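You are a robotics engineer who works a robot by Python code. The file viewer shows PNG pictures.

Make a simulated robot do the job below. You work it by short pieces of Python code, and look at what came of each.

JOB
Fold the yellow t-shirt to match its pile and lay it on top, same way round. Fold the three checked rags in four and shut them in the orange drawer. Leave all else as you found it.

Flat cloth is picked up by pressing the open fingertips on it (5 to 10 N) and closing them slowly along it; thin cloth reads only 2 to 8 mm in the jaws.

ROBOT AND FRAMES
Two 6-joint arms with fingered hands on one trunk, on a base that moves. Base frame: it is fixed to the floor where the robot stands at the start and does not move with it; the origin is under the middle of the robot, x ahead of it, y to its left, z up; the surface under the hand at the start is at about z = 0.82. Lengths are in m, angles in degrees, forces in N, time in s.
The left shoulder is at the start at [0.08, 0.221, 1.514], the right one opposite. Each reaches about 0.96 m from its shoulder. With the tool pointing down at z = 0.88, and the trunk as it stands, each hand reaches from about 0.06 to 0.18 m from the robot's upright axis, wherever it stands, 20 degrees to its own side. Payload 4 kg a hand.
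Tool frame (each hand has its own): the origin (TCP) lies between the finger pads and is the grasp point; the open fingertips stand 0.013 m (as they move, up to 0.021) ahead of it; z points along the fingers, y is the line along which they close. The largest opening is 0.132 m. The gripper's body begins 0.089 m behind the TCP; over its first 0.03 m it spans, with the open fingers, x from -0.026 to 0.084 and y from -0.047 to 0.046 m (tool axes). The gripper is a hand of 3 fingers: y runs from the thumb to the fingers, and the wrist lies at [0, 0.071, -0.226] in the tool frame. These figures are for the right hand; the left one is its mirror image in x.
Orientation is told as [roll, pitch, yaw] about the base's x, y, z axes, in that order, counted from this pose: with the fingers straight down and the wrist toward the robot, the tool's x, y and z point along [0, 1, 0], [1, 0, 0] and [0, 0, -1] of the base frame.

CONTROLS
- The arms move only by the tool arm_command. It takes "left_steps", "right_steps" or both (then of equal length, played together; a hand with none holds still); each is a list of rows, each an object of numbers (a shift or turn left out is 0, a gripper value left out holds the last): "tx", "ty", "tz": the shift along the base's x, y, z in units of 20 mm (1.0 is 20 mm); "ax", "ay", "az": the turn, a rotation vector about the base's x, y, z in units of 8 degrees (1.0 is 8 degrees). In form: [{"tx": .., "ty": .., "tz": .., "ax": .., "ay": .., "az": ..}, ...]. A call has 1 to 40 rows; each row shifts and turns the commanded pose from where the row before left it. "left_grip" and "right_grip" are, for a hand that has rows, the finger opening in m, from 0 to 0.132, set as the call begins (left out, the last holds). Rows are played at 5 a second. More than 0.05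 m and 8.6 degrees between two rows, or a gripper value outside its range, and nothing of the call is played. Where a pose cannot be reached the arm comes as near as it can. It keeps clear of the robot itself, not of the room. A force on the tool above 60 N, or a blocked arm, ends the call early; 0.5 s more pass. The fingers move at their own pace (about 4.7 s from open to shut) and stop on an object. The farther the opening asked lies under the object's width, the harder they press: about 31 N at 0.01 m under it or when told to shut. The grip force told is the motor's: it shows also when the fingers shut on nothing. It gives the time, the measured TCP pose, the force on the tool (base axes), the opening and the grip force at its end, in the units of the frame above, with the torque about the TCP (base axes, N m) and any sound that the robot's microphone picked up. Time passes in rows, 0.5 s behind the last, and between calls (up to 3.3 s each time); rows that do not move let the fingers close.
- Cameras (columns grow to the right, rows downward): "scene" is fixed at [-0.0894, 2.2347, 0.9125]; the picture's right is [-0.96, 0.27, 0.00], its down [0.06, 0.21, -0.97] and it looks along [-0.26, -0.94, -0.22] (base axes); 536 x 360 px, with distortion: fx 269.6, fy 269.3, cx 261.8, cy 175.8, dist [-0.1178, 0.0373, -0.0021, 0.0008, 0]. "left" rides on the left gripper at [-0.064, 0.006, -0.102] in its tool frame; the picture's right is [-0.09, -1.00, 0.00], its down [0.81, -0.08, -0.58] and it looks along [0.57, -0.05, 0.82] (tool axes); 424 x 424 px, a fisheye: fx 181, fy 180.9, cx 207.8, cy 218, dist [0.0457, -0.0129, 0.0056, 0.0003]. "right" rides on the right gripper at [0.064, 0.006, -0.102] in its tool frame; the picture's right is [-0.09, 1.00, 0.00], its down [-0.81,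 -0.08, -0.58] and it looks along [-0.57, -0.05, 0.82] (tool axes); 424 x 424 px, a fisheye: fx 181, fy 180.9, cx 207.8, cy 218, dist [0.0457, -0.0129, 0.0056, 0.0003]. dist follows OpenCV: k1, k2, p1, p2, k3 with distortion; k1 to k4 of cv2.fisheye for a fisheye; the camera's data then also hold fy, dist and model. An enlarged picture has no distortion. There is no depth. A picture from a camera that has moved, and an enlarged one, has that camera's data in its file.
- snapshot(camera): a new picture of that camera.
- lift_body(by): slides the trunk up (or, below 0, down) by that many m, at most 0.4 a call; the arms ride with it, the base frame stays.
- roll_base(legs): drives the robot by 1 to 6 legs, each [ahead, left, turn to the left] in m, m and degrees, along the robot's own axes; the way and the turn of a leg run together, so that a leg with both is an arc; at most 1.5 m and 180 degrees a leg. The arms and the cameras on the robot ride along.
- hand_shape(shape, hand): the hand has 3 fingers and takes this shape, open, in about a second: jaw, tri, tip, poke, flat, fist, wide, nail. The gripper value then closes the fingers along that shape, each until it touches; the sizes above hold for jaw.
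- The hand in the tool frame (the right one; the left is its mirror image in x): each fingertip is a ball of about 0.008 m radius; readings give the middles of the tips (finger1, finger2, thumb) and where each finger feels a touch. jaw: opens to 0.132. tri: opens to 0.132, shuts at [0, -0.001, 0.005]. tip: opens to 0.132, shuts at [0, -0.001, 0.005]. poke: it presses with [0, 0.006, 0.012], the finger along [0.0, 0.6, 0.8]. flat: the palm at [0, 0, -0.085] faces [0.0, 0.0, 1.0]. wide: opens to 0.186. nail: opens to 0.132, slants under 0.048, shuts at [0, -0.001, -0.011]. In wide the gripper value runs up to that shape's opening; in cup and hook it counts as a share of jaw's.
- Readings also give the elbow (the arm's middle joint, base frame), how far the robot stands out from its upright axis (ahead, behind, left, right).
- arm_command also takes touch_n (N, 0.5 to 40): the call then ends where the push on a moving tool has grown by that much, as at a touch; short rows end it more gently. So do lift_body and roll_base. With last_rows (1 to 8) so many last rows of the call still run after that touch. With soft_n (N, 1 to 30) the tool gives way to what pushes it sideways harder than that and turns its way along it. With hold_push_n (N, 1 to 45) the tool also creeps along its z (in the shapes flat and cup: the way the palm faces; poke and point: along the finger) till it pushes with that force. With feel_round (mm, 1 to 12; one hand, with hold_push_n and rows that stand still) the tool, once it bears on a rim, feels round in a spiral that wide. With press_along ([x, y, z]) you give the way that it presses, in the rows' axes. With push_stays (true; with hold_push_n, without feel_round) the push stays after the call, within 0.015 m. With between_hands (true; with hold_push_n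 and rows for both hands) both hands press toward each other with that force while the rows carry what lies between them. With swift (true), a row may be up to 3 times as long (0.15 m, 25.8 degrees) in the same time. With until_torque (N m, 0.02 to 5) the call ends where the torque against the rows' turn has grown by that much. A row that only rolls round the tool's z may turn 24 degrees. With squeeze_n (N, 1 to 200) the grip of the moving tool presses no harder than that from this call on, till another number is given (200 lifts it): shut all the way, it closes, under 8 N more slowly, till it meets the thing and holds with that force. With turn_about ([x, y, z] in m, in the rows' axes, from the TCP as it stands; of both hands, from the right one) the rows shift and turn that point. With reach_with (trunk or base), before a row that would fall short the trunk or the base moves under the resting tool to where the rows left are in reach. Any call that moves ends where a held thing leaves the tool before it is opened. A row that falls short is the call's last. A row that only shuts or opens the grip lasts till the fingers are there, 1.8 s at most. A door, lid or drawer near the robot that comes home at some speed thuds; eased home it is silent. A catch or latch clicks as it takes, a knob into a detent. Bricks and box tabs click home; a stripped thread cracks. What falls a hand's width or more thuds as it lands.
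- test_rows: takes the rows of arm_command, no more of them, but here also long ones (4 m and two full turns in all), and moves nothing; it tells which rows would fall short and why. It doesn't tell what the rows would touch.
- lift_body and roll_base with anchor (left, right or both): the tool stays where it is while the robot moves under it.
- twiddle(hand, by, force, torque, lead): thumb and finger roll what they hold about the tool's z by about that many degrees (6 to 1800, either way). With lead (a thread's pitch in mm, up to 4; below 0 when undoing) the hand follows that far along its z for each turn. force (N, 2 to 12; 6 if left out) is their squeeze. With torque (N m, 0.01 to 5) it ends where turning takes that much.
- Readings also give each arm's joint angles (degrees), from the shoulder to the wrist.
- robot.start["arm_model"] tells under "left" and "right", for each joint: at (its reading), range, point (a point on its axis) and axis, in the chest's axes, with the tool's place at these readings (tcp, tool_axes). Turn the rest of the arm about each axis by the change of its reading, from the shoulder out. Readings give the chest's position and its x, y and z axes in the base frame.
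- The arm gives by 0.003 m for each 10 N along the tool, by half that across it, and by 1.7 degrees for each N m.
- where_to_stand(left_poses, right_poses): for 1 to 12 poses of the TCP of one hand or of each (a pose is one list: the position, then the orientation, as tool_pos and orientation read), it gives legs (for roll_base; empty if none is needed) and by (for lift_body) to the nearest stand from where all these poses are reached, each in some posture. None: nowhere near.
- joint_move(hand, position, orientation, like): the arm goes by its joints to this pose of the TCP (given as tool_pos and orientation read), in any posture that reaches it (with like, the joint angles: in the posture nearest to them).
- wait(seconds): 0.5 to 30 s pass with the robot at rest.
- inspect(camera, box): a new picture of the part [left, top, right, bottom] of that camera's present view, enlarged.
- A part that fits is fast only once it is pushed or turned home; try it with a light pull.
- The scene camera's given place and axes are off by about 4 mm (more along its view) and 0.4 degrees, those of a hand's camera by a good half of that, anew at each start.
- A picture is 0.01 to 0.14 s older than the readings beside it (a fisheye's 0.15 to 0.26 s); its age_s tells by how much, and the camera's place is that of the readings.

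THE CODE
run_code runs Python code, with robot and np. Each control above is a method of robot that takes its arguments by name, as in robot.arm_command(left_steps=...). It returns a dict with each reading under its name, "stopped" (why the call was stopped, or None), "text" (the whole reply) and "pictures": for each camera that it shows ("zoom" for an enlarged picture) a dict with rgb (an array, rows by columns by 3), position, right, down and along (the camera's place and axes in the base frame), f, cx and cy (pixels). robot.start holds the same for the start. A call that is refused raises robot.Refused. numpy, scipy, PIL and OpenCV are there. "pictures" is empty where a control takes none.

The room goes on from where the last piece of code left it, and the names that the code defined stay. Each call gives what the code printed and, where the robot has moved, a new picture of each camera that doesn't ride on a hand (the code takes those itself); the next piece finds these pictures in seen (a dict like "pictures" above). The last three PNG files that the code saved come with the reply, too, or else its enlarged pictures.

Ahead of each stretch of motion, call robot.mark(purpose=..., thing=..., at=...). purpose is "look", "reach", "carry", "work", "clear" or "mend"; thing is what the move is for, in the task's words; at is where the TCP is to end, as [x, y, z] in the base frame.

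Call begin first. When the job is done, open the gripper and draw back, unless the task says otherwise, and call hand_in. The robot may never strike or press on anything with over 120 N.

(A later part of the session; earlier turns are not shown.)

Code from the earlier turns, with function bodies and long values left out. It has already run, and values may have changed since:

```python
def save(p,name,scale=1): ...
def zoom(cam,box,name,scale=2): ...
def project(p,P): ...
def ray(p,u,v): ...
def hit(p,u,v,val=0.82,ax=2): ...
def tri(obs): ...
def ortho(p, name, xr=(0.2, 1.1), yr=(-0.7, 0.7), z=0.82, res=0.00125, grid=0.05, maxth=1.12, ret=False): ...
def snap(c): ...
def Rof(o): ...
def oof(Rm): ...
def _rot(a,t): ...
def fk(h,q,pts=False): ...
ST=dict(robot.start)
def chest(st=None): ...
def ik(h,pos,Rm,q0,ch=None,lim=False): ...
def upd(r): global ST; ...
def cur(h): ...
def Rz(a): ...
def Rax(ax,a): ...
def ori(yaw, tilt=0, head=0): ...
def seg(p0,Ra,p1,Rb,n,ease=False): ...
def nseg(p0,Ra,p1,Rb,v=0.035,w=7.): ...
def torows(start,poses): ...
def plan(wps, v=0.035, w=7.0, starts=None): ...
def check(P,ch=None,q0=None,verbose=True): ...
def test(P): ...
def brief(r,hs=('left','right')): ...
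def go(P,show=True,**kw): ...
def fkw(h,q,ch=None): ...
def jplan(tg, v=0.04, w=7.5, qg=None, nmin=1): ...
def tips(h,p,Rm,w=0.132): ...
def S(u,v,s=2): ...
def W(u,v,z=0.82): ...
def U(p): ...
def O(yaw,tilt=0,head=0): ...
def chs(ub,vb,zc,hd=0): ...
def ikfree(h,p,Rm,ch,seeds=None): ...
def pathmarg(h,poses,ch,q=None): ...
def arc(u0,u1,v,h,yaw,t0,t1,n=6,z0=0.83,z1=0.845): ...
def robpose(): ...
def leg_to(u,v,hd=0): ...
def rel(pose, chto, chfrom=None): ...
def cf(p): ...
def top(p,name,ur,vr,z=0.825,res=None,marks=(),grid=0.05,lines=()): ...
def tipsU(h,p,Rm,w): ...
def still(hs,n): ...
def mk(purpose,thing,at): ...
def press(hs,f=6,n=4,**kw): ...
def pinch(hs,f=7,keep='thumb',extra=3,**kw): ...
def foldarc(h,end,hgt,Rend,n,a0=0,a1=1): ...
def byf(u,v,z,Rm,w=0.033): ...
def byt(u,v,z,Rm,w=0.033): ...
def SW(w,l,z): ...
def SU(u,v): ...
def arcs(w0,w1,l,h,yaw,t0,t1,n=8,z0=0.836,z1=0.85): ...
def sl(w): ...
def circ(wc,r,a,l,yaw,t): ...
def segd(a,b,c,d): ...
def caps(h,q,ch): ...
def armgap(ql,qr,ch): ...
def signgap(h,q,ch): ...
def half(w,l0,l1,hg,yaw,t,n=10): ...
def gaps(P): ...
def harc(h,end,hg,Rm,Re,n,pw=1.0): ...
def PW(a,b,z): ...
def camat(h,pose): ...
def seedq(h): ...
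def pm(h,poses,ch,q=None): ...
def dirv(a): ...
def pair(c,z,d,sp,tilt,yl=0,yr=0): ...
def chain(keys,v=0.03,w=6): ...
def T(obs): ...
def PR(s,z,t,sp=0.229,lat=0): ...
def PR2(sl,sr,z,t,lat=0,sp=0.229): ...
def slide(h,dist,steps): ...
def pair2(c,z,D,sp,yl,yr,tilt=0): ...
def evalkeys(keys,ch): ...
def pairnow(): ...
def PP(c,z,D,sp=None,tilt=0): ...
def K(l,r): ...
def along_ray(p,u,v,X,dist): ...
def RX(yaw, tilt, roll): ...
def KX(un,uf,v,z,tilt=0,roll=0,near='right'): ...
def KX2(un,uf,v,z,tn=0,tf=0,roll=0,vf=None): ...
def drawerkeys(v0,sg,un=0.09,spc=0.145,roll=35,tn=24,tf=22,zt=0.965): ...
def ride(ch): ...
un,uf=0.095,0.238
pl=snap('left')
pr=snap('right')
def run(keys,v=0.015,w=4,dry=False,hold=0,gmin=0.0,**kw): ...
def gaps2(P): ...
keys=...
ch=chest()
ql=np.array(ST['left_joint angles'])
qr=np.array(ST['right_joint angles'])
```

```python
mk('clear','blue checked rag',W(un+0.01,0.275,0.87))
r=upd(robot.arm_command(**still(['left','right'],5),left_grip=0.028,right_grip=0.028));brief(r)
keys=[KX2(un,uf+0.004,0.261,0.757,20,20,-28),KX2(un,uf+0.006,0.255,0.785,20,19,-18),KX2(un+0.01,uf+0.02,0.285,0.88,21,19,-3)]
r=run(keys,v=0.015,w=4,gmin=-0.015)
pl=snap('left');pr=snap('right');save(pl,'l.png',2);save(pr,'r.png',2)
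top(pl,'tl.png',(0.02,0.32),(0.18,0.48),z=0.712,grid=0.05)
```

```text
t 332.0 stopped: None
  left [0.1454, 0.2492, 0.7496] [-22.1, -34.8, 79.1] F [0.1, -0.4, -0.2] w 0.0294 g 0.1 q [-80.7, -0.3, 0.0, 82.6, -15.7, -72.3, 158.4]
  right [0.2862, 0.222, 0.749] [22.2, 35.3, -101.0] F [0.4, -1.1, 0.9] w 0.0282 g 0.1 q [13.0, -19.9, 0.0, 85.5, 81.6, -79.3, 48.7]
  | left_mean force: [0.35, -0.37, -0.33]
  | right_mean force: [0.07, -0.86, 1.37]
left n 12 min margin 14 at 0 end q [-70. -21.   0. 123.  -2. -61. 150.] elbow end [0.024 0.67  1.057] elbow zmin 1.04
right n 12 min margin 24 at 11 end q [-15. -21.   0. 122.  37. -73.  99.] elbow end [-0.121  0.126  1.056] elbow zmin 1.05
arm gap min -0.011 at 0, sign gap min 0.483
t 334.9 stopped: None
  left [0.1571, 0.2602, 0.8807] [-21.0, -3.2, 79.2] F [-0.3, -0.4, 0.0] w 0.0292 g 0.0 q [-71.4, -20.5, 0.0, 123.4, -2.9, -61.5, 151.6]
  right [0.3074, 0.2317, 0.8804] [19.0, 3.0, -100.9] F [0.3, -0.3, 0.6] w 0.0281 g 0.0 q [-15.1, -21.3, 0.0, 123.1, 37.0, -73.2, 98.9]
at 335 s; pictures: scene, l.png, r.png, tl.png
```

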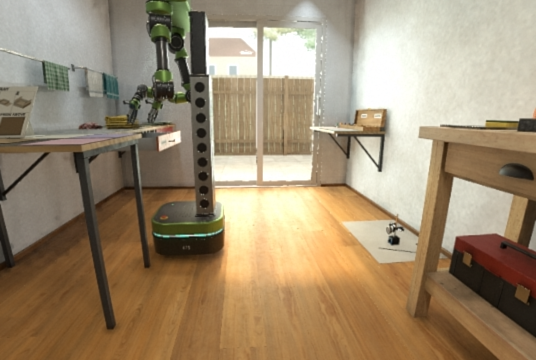

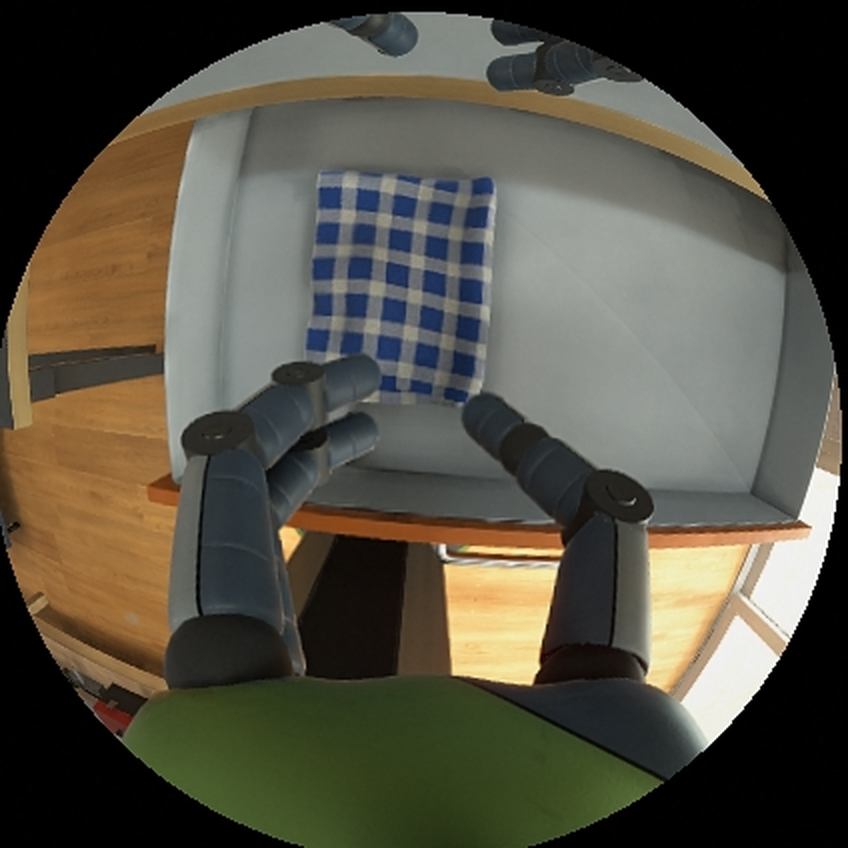

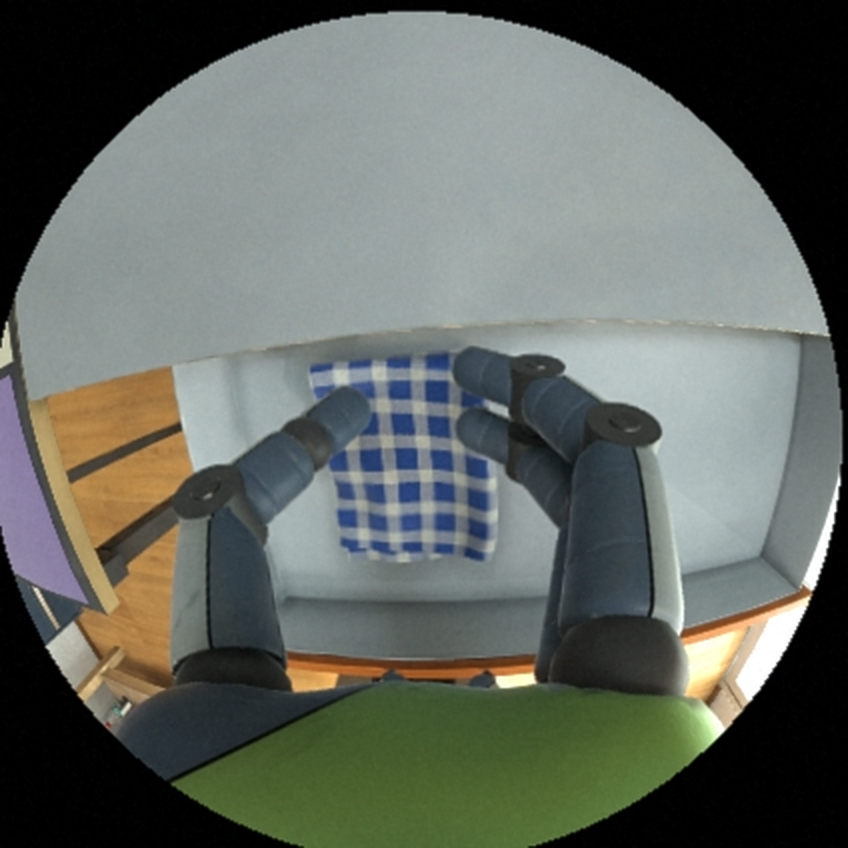

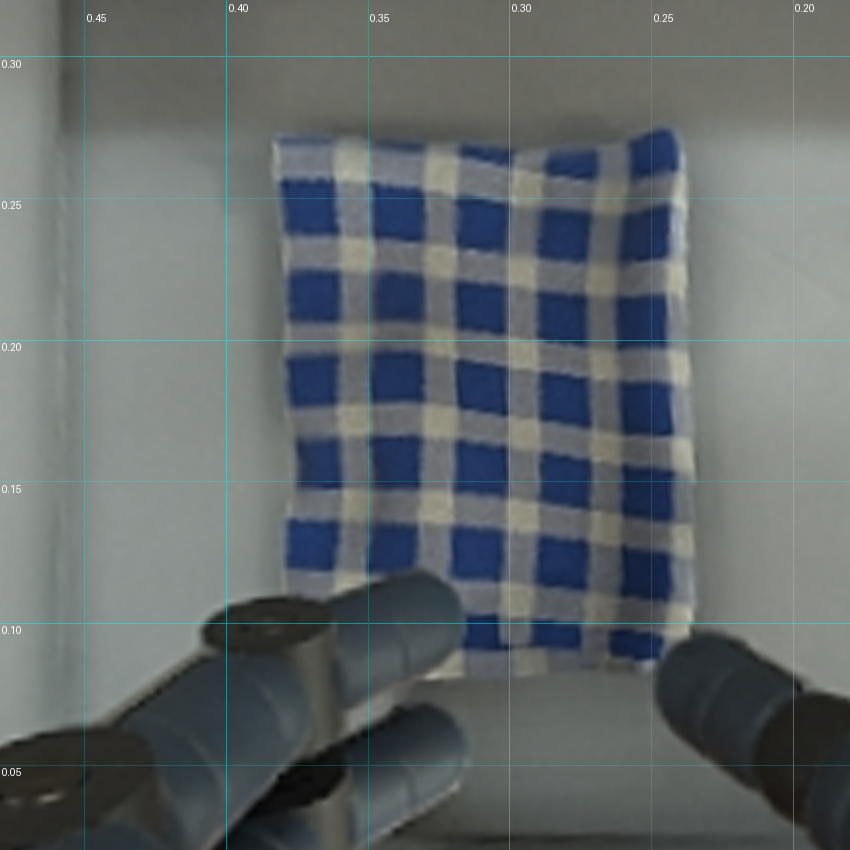

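```python
vg=0.013
seqG=[pair((0.85,vg),1.10,0,0.229,122),pair((0.912,vg),1.14,0,0.229,122),pair((0.80,vg),1.24,0,0.229,120),pair((0.72,vg),1.31,0,0.229,118)]
for ub in(-0.02,0.0,0.02):
    print(ub,[evalkeys(seqG,chs(ub,vg,zc))[:2] for zc in(1.38,1.42)])
chG=chs(0.01,vg,1.42)
tg={h:rel(seqG[0][h],chG) for h in('left','right')}
print([U(tg[h][0]) for h in tg])
keys=[K(((0.20,0.40,0.95),O(70,45)),((0.36,0.22,0.97),O(-70,42))),K(((0.45,0.48,1.03),O(30,85)),((0.52,0.22,1.04),O(-30,85))),tg]
run(keys,v=0.04,w=8,dry=True)
```

```text
-0.02 [([33, 33], np.float64(0.049)), ([18, 18], np.float64(0.049))]
0.0 [([29, 29], np.float64(0.049)), ([31, 32], np.float64(0.049))]
0.02 [([25, 25], np.float64(0.049)), ([28, 28], np.float64(0.049))]
[array([0.698, 0.496, 1.1  ]), array([0.706, 0.267, 1.1  ])]
left n 20 min margin 10 at 4 end q [-11.  27.   0.  59. -71. -12.  72.] elbow end [0.235 0.505 1.104] elbow zmin 1.04
right n 20 min margin 19 at 3 end q [-11.  27.   0.  58. -72. -12.  73.] elbow end [0.18  0.147 1.104] elbow zmin 1.04
arm gap min 0.039 at 0, sign gap min 0.136
NOT RUN 0.038516840948880894 every row is in reach
left fingertips at the last pose, as now bent (base frame): [[0.77, 0.345, 1.121], [0.774, 0.368, 1.121], [0.794, 0.353, 1.082]]
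right fingertips at the last pose, as now bent (base frame): [[0.738, 0.142, 1.121], [0.734, 0.118, 1.121], [0.759, 0.126, 1.082]]
at 335 s; pictures: scene
```

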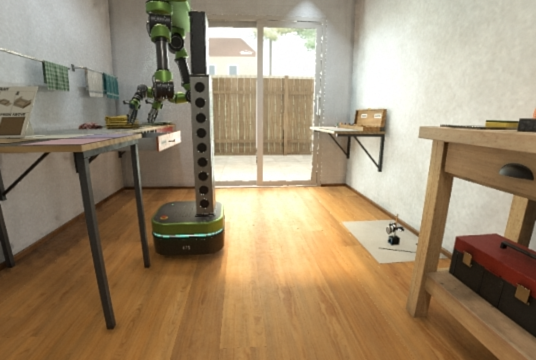

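```python
mk('reach','green checked rag',W(0.85,vg+0.115,1.10))
r=run(keys,v=0.04,w=8,left_grip=0.055,right_grip=0.055)
r=upd(robot.roll_base(legs=[leg_to(0.005,vg,0)]));brief(r)
print(r['robot x, y, heading'],U(chest()[0]),[U(cur(h)[0]) for h in('left','right')])
pl=snap('left');pr=snap('right');save(pl,'l.png',2);save(pr,'r.png',2)
zs=zoom('scene',[25,45,115,125],'zs.png')
```

```text
left n 20 min margin 10 at 4 end q [-11.  27.   0.  59. -71. -12.  72.] elbow end [0.235 0.505 1.104] elbow zmin 1.04
right n 20 min margin 19 at 3 end q [-11.  27.   0.  58. -72. -12.  73.] elbow end [0.18  0.147 1.104] elbow zmin 1.04
arm gap min 0.039 at 0, sign gap min 0.136
t 340.5 stopped: None
  left [0.7795, 0.3556, 1.0994] [179.9, -58.1, 171.3] F [0.5, -0.4, 1.8] w 0.0546 g 0.1 q [-11.3, 25.8, 0.0, 61.0, -66.9, -12.1, 67.9]
  right [0.7439, 0.1288, 1.0995] [-179.8, -57.9, 171.1] F [2.6, -2.1, 0.7] w 0.0547 g 0.1 q [-11.4, 25.7, 0.0, 61.0, -67.8, -12.1, 68.8]
t 343.3 stopped: None
  left [0.85, -0.0297, 1.0993] [179.8, -58.1, 169.4] F [0.1, -0.4, 1.8] w 0.0546 g 0.0 q [-11.4, 25.8, 0.0, 61.0, -66.8, -12.2, 67.8]
  right [0.807, -0.2551, 1.0991] [-179.8, -58.0, 169.2] F [1.8, -1.8, 0.8] w 0.0547 g 0.0 q [-11.4, 25.7, 0.0, 61.0, -67.8, -12.1, 68.7]
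[0.0026, 0.0179, -10.5] [0.007 0.013 1.42 ] [array([0.84 , 0.132, 1.099]), array([ 0.841, -0.098,  1.099])]
at 343 s; pictures: scene, l.png, r.png, zs.png
```

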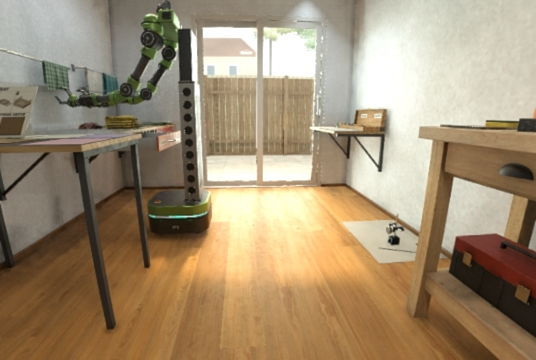

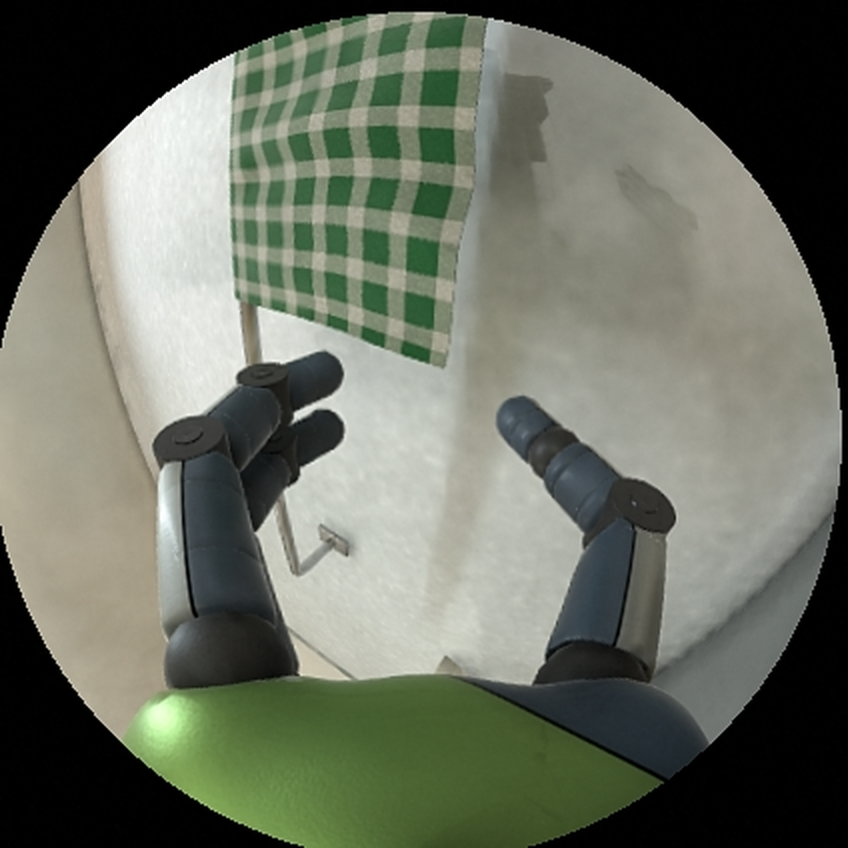

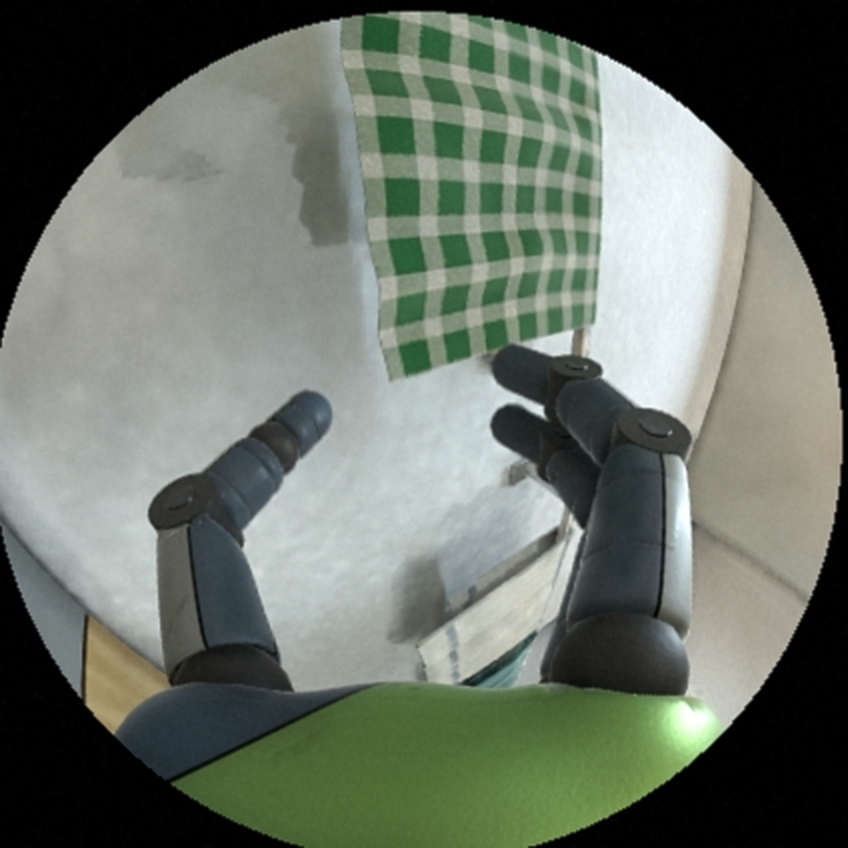

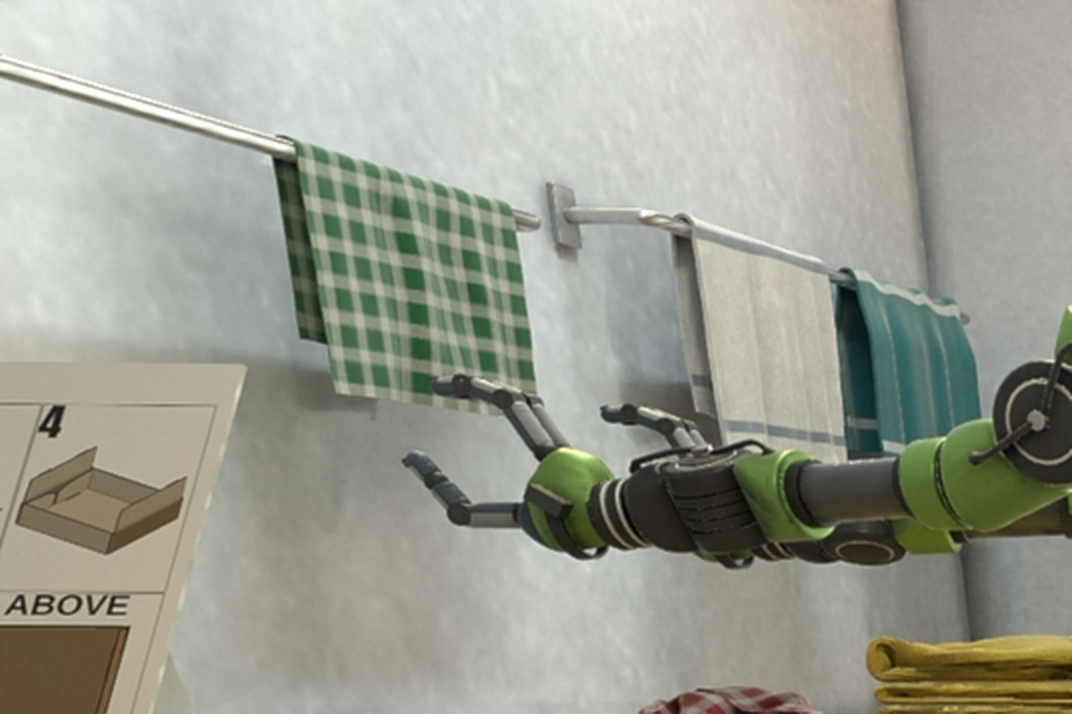

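```python
for a,b in(((462,175),(353,58)),((463,118),(364,105)),((470,62),(372,166))): print(T([(pl,*a),(pr,*b)]))
p,Rm=cur('left');print([project(zs,t)[0]*2 for t in tips('left',p,Rm,0.055)])
print(T([(pl,445,367),(zs,336,393)]),T([(pl,445,367),(zs,336-4,393-7)]))
for u in(0.905,0.912,0.92): print(u,hit(cf(pl),*S(445,367),u,0),hit(cf(pr),*S(390,380),u,0))
gl=zoom('left',[180,110,270,200],'gl.png');gr=zoom('right',[160,115,250,205],'gr.png')
```

```text
(array([0.92 , 0.047, 1.131]), array([0.001, 0.001]))
(array([0.914, 0.02 , 1.131]), array([0.001, 0.001]))
(array([ 0.917, -0.01 ,  1.133]), array([0.001, 0.001]))
[array([424.234, 378.94 ]), array([444.023, 382.32 ]), array([401.84 , 454.279])]
(array([0.902, 0.14 , 1.12 ]), array([0.001, 0.001])) (array([0.904, 0.141, 1.124]), array([0.003, 0.003]))
0.905 [0.905 0.141 1.121] [ 0.905 -0.117  1.121]
0.912 [0.912 0.145 1.124] [ 0.912 -0.12   1.124]
0.92 [0.92  0.148 1.128] [ 0.92  -0.124  1.128]
at 343 s; pictures: gl.png, gr.png
```

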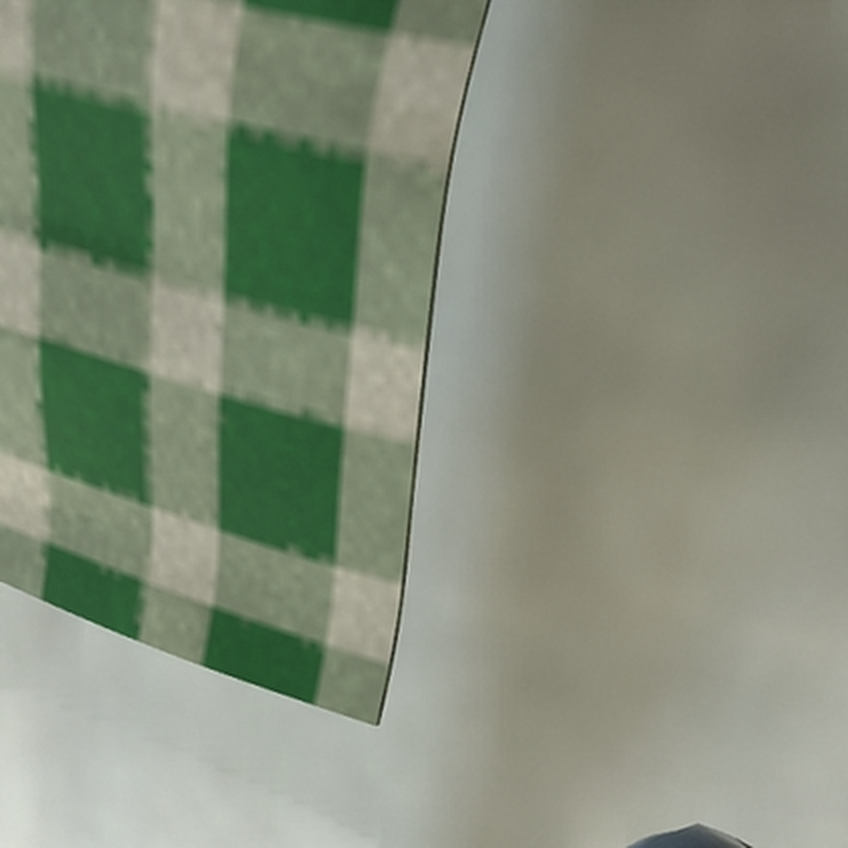

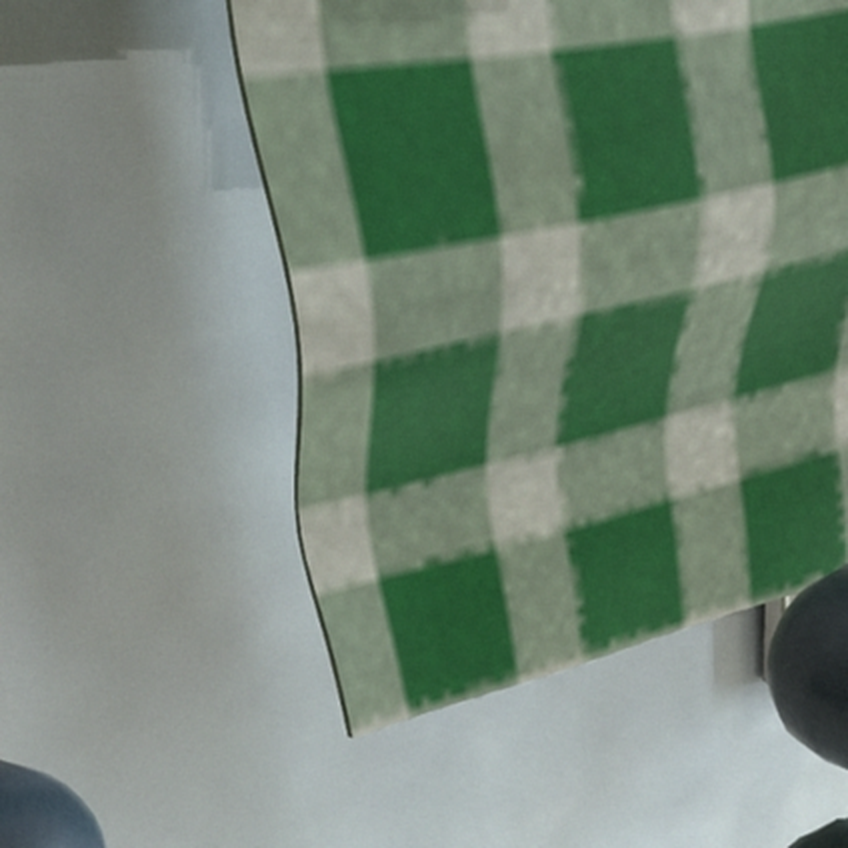

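```python
vg=0.0125;sp=0.229
mk('reach','green checked rag',W(0.912,vg+sp/2,1.14))
r=run([pair((0.885,vg),1.128,0,sp,122),pair((0.912,vg),1.134,0,sp,122),pair((0.912,vg),1.140,0,sp,122)],v=0.014,w=4)
pl=snap('left');save(pl,'l0.png',2)
r=upd(robot.arm_command(**still(['left','right'],12),left_grip=0.0,right_grip=0.0));brief(r)
pl=snap('left');pr=snap('right');save(pl,'l.png',2);save(pr,'r.png',2)
```

```text
left n 7 min margin 36 at 5 end q [-10.  42.   0.  40. -90. -10.  92.] elbow end [0.384 0.114 1.166] elbow zmin 1.11
right n 7 min margin 37 at 5 end q [-10.  41.   0.  41. -87. -10.  88.] elbow end [ 0.318 -0.225  1.163] elbow zmin 1.11
arm gap min 0.049 at 6, sign gap min 0.476
t 345.4 stopped: None
  left [0.921, -0.0471, 1.1393] [180.0, -58.1, 169.3] F [0.3, -0.6, 1.5] w 0.0546 g 0.1 q [-10.5, 40.8, 0.0, 42.3, -84.1, -10.4, 85.4]
  right [0.8779, -0.2713, 1.1386] [-179.7, -57.9, 169.1] F [2.1, -2.0, 0.9] w 0.0547 g 0.2 q [-9.6, 40.2, 0.0, 43.2, -83.1, -9.6, 84.1]
t 350.5 stopped: None
  left [0.9207, -0.0475, 1.1393] [179.9, -58.1, 169.3] F [-0.1, -2.6, 1.5] w 0.0 g 31.1 q [-10.5, 40.8, 0.0, 42.4, -83.9, -10.3, 85.2]
  right [0.8775, -0.2712, 1.1392] [-179.7, -57.9, 169.2] F [2.4, 0.7, 1.8] w 0.0 g 31.0 q [-9.6, 40.1, 0.0, 43.4, -82.2, -9.6, 83.2]
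  | left_mean force: [0.15, -1.33, 1.48]
  | right_mean force: [2.08, -0.75, 1.11]
at 351 s; pictures: scene, l0.png, l.png, r.png
```

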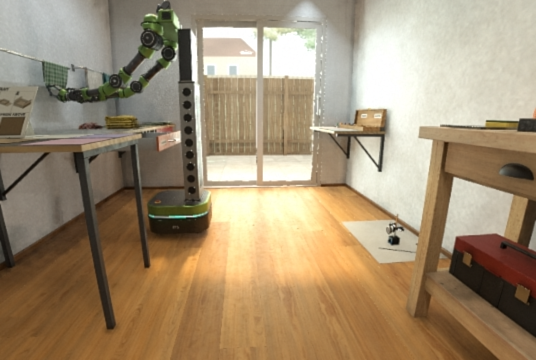

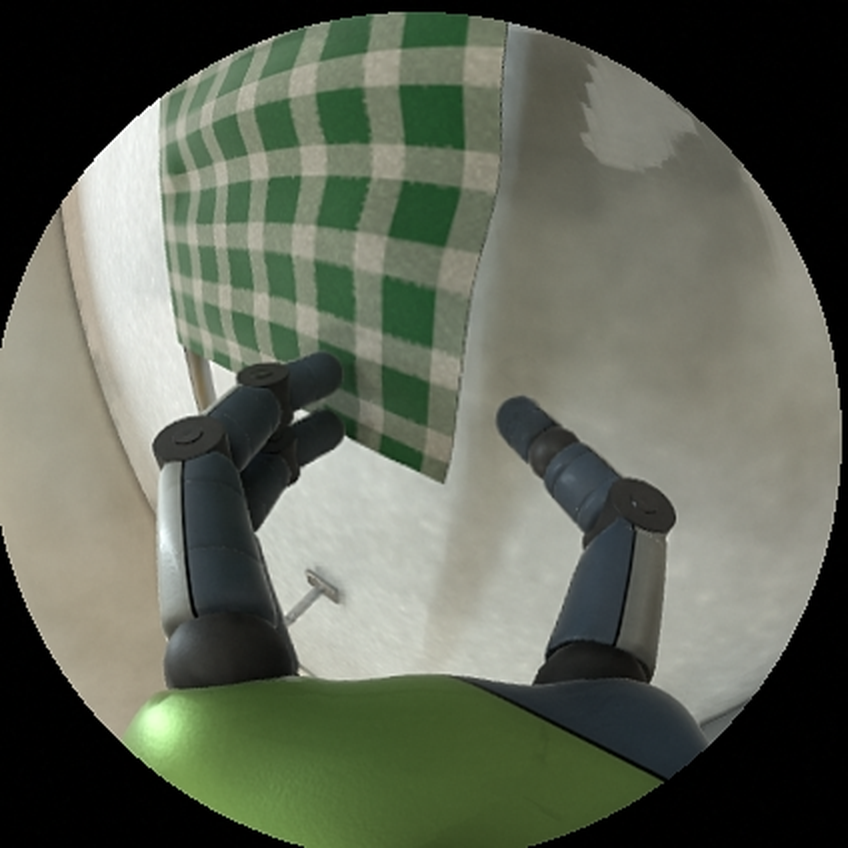

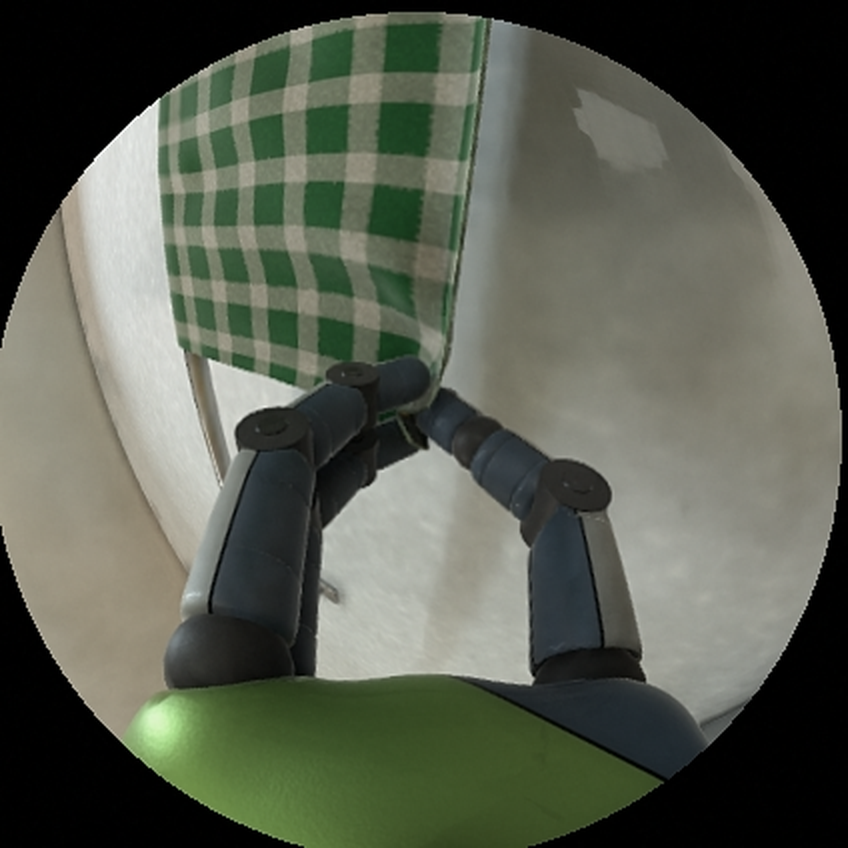

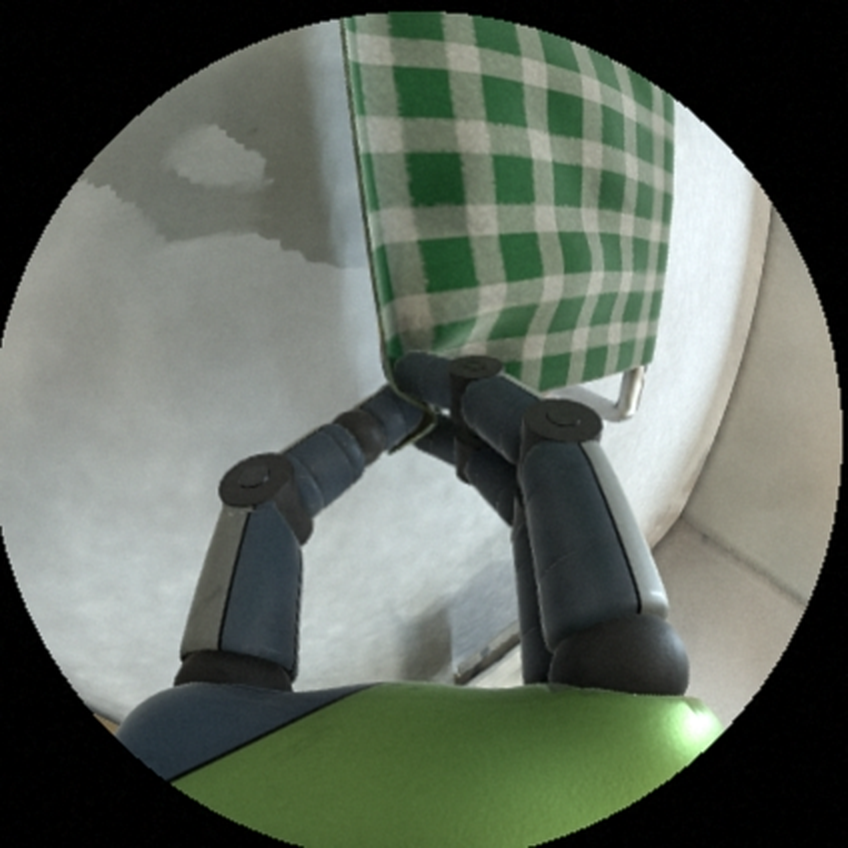

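```python
sp=0.226
mk('carry','green checked rag',W(0.66,vg+sp/2,1.31))
r=run([pair((0.865,vg),1.17,0,sp,121),pair((0.78,vg),1.255,0,sp,119),pair((0.66,vg),1.315,0,sp,117)],v=0.022,w=4,hold=2)
zs=zoom('scene',[25,35,145,140],'zs.png')
pl=snap('left');save(pl,'l.png',2)
```

```text
left n 18 min margin 20 at 15 end q [-18.   9.   0. 127. -19. -61.  14.] elbow end [0.209 0.168 1.056] elbow zmin 1.06
right n 18 min margin 19 at 15 end q [-17.   9.   0. 127. -19. -61.  14.] elbow end [ 0.137 -0.209  1.055] elbow zmin 1.06
arm gap min 0.046 at 14, sign gap min 0.468
t 354.6 stopped: None
  left [0.6709, -0.001, 1.317] [179.8, -63.0, 168.9] F [0.1, -2.7, 1.6] w 0.0 g 31.5 q [-17.8, 9.0, 0.0, 127.7, -19.2, -61.5, 13.3]
  right [0.6284, -0.2236, 1.317] [-179.9, -63.1, 168.7] F [2.4, 0.2, 0.9] w 0.0 g 30.8 q [-17.1, 8.7, 0.0, 128.1, -19.5, -61.8, 13.5]
  | left_mean force: [-0.18, -2.63, 1.61]
  | right_mean force: [2.29, 0.38, 1.14]
at 356 s; pictures: scene, zs.png, l.png
```

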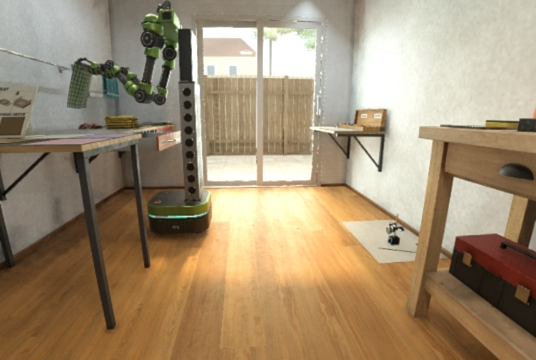

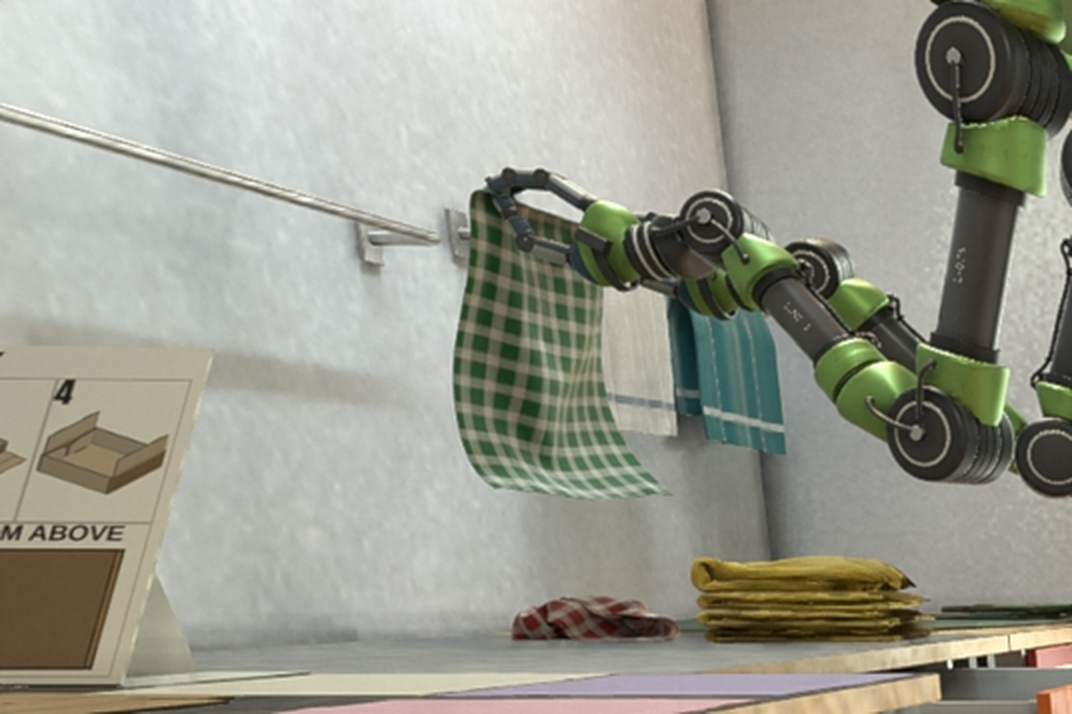

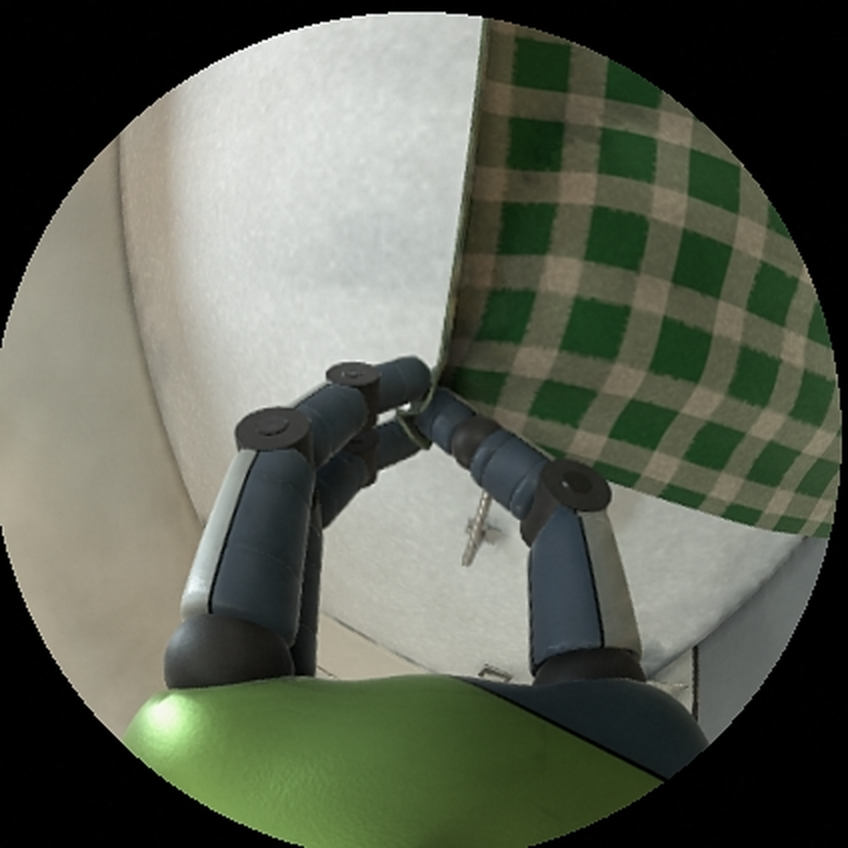

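```python
for vc in(0.21,0.24):
  for ub,vb,hd in((-0.135,0.13,0),(-0.135,0.16,0),(-0.135,0.13,5),(-0.135,0.16,8),(-0.135,0.2,12),(-0.16,0.15,5)):
    base=[KX2(0.362,0.514,vc,0.86,5,0),KX2(0.362,0.514,vc,0.835,5,0),KX2(0.356,0.501,vc-0.03,0.975,14,11)]
    ch=chs(ub,vb,1.42,hd)
    print(vc,ub,vb,hd,evalkeys(base+drawerkeys(0.222,-1,un=0.095,spc=0.143),ch)[:2],evalkeys(base+drawerkeys(0.06,1,un=0.095,spc=0.143),ch)[:2])
```

```text
0.21 -0.135 0.13 0 ([0, 26], np.float64(0.014)) ([11, 14], np.float64(0.014))
0.21 -0.135 0.16 0 ([2, 25], np.float64(0.014)) ([9, 13], np.float64(0.014))
0.21 -0.135 0.13 5 ([2, 25], np.float64(0.014)) ([15, 11], np.float64(0.014))
0.21 -0.135 0.16 8 ([4, 21], np.float64(0.014)) ([17, 10], np.float64(0.014))
0.21 -0.135 0.2 12 ([8, 15], np.float64(-0.026)) ([17, 8], np.float64(0.005))
0.21 -0.16 0.15 5 ([5, 26], np.float64(0.014)) ([19, 14], np.float64(0.014))
0.24 -0.135 0.13 0 ([0, -99], np.float64(0.014)) ([11, -110], np.float64(0.014))
0.24 -0.135 0.16 0 ([2, 25], np.float64(0.014)) ([9, 13], np.float64(0.014))
0.24 -0.135 0.13 5 ([2, 25], np.float64(0.014)) ([15, 11], np.float64(0.014))
0.24 -0.135 0.16 8 ([4, 21], np.float64(0.014)) ([17, 10], np.float64(0.014))
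0.24 -0.135 0.2 12 ([8, 15], np.float64(-0.026)) ([17, 8], np.float64(0.003))
0.24 -0.16 0.15 5 ([5, 19], np.float64(0.014)) ([19, 14], np.float64(0.014))
at 356 s; pictures: none, as the robot has not moved
```

```python
vc=0.222
mk('carry','green checked rag',W(0.30,vc+sp/2,1.195))
r=upd(robot.roll_base(legs=[leg_to(-0.29,0.215,0)]));brief(r)
print(r['robot x, y, heading'],U(chest()[0]),[U(cur(h)[0]) for h in('left','right')])
sp=0.225
r=run([pair((0.305,vc),1.195,0,sp,102)],v=0.015,w=3,hold=3)
zs=zoom('scene',[70,45,200,150],'zs.png')
```

```text
t 359.0 stopped: None
  left [0.4216, 0.2456, 1.3167] [179.8, -63.0, 168.3] F [-0.3, -2.9, 1.6] w 0.0 g 31.4 q [-17.8, 9.0, 0.0, 127.6, -19.2, -61.4, 13.3]
  right [0.3764, 0.0232, 1.3171] [-179.9, -63.1, 168.2] F [2.7, 0.8, 1.2] w 0.0 g 30.8 q [-17.0, 8.7, 0.0, 128.1, -19.4, -61.8, 13.4]
[-0.2475, 0.2703, -11.5] [-0.287  0.216  1.42 ] [array([0.368, 0.321, 1.317]), array([0.365, 0.094, 1.317])]
left n 13 min margin 14 at 8 end q [-19.  -6.   0. 132. -19. -67.  17.] elbow end [-0.124  0.467  1.044] elbow zmin 1.04
right n 13 min margin 15 at 9 end q [-23.  -4.   0. 131. -21. -68.  19.] elbow end [-0.202  0.036  1.043] elbow zmin 1.04
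arm gap min 0.045 at 9, sign gap min 0.431
t 362.0 stopped: None
  left [0.3624, 0.2707, 1.1949] [179.4, -77.8, 169.4] F [-0.3, -1.6, 1.6] w 0.0 g 31.3 q [-19.8, -6.1, 0.0, 132.7, -19.2, -67.0, 17.2]
  right [0.3198, 0.051, 1.1956] [178.8, -77.8, 170.2] F [2.3, -0.5, 0.9] w 0.0 g 31.1 q [-22.8, -5.0, 0.0, 131.7, -21.3, -67.8, 19.4]
  | left_mean force: [-0.51, -1.52, 1.48]
  | right_mean force: [2.1, -0.87, 1.17]
at 362 s; pictures: scene, zs.png
```

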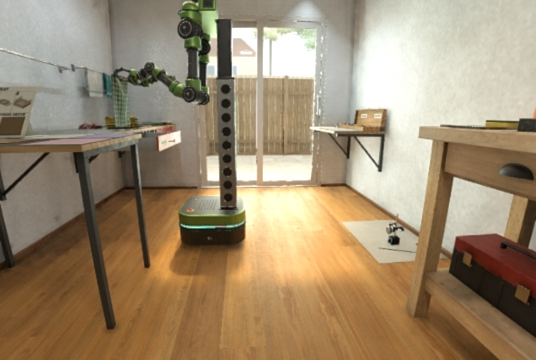

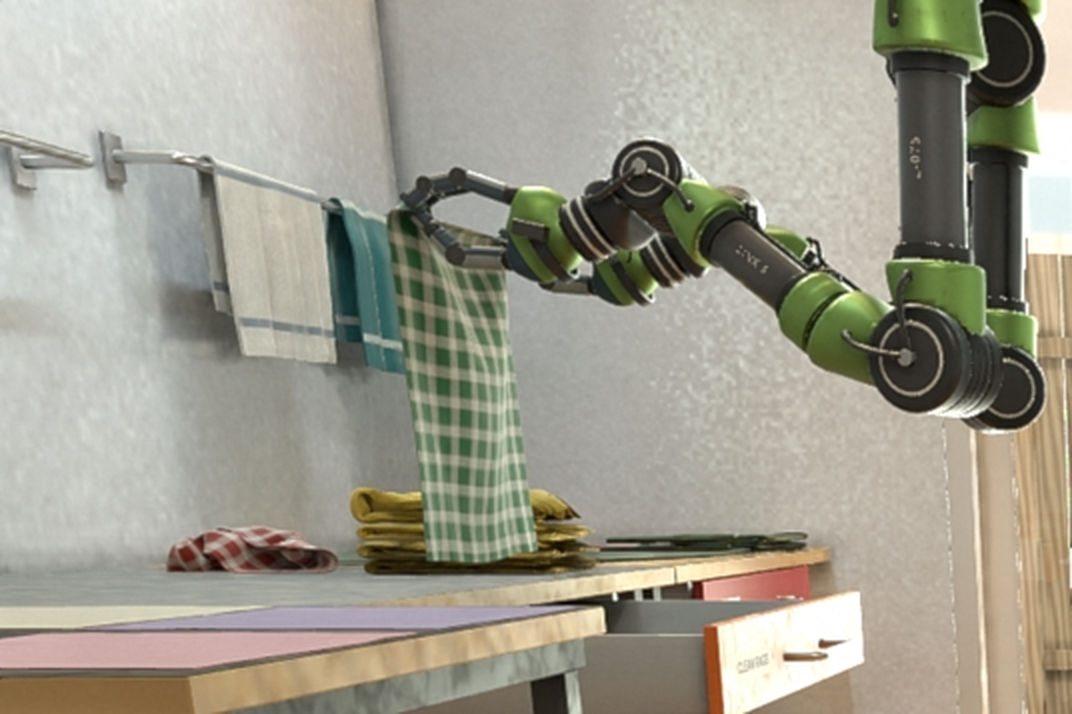

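```python
for h in('left','right'):
    p,Rm=cur(h);print(h,project(zs,p)[0]*2)
print(hit(cf(zs),*S(428,561),0.355,1),hit(cf(zs),*S(537,550),0.088,1),hit(cf(zs),*S(480,563),0.22,1),hit(cf(zs),*S(388,215),0.355,1))
zs2=zoom('scene',[110,100,145,130],'zs2.png')
```

```text
left [410.16  200.247]
right [506.106 233.311]
[0.321 0.355 0.844] [0.318 0.088 0.847] [0.328 0.22  0.837] [0.319 0.355 1.178]
at 364 s; pictures: zs2.png
```

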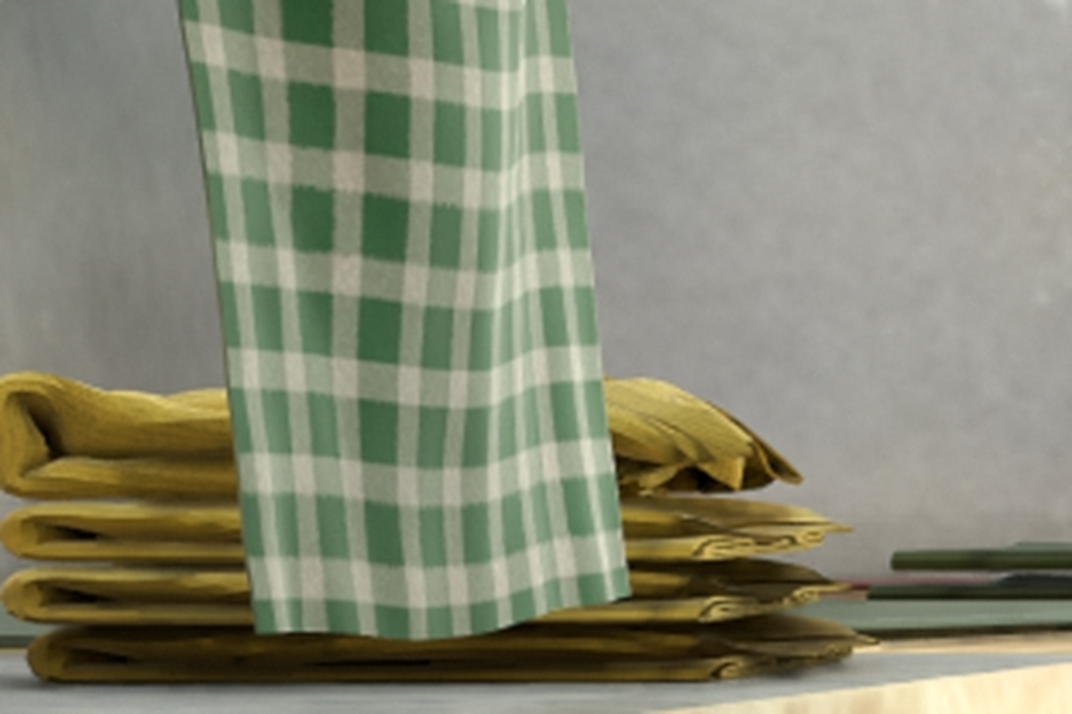

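```python
mk('work','green checked rag',W(0.40,vc+sp/2,0.872))
keys=[pair((0.316,vc),1.173,0,sp,100),pair((0.343,vc),1.151,0,sp,96),pair((0.525,vc),0.982,0,sp,63),pair((0.54,vc),0.963,0,sp,59),pair((0.52,vc),0.945,0,sp,56),pair((0.45,vc),0.90,0,sp,51),pair((0.40,vc),0.872,0,sp,47)]
r=run(keys,v=0.018,w=4)
pl=snap('left');pr=snap('right');save(pl,'l.png',2)
top(pl,'tl.png',(0.28,0.58),(0.14,0.40),z=0.824,grid=0.02);top(pr,'tr.png',(0.28,0.58),(0.04,0.30),z=0.824,grid=0.02)
```

```text
left n 31 min margin 16 at 0 end q [-11.  19.   0.  76.  -1. -89.  11.] elbow end [0.023 0.406 1.08 ] elbow zmin 1.04
right n 31 min margin 17 at 0 end q [-13.  20.   0.  75.  -2. -89.  13.] elbow end [-0.045  0.041  1.082] elbow zmin 1.04
arm gap min 0.045 at 0, sign gap min 0.311
t 370.2 stopped: None
  left [0.456, 0.252, 0.8715] [0.5, -46.9, -11.3] F [-0.4, -2.4, 0.5] w 0.0 g 30.6 q [-11.7, 18.9, 0.0, 77.6, -1.8, -89.6, 11.9]
  right [0.414, 0.0312, 0.8719] [-0.1, -47.0, -10.7] F [1.1, 1.7, 0.8] w 0.0 g 31.4 q [-13.3, 19.7, 0.0, 76.5, -1.6, -89.1, 12.6]
at 370 s; pictures: scene, l.png, tl.png, tr.png
```

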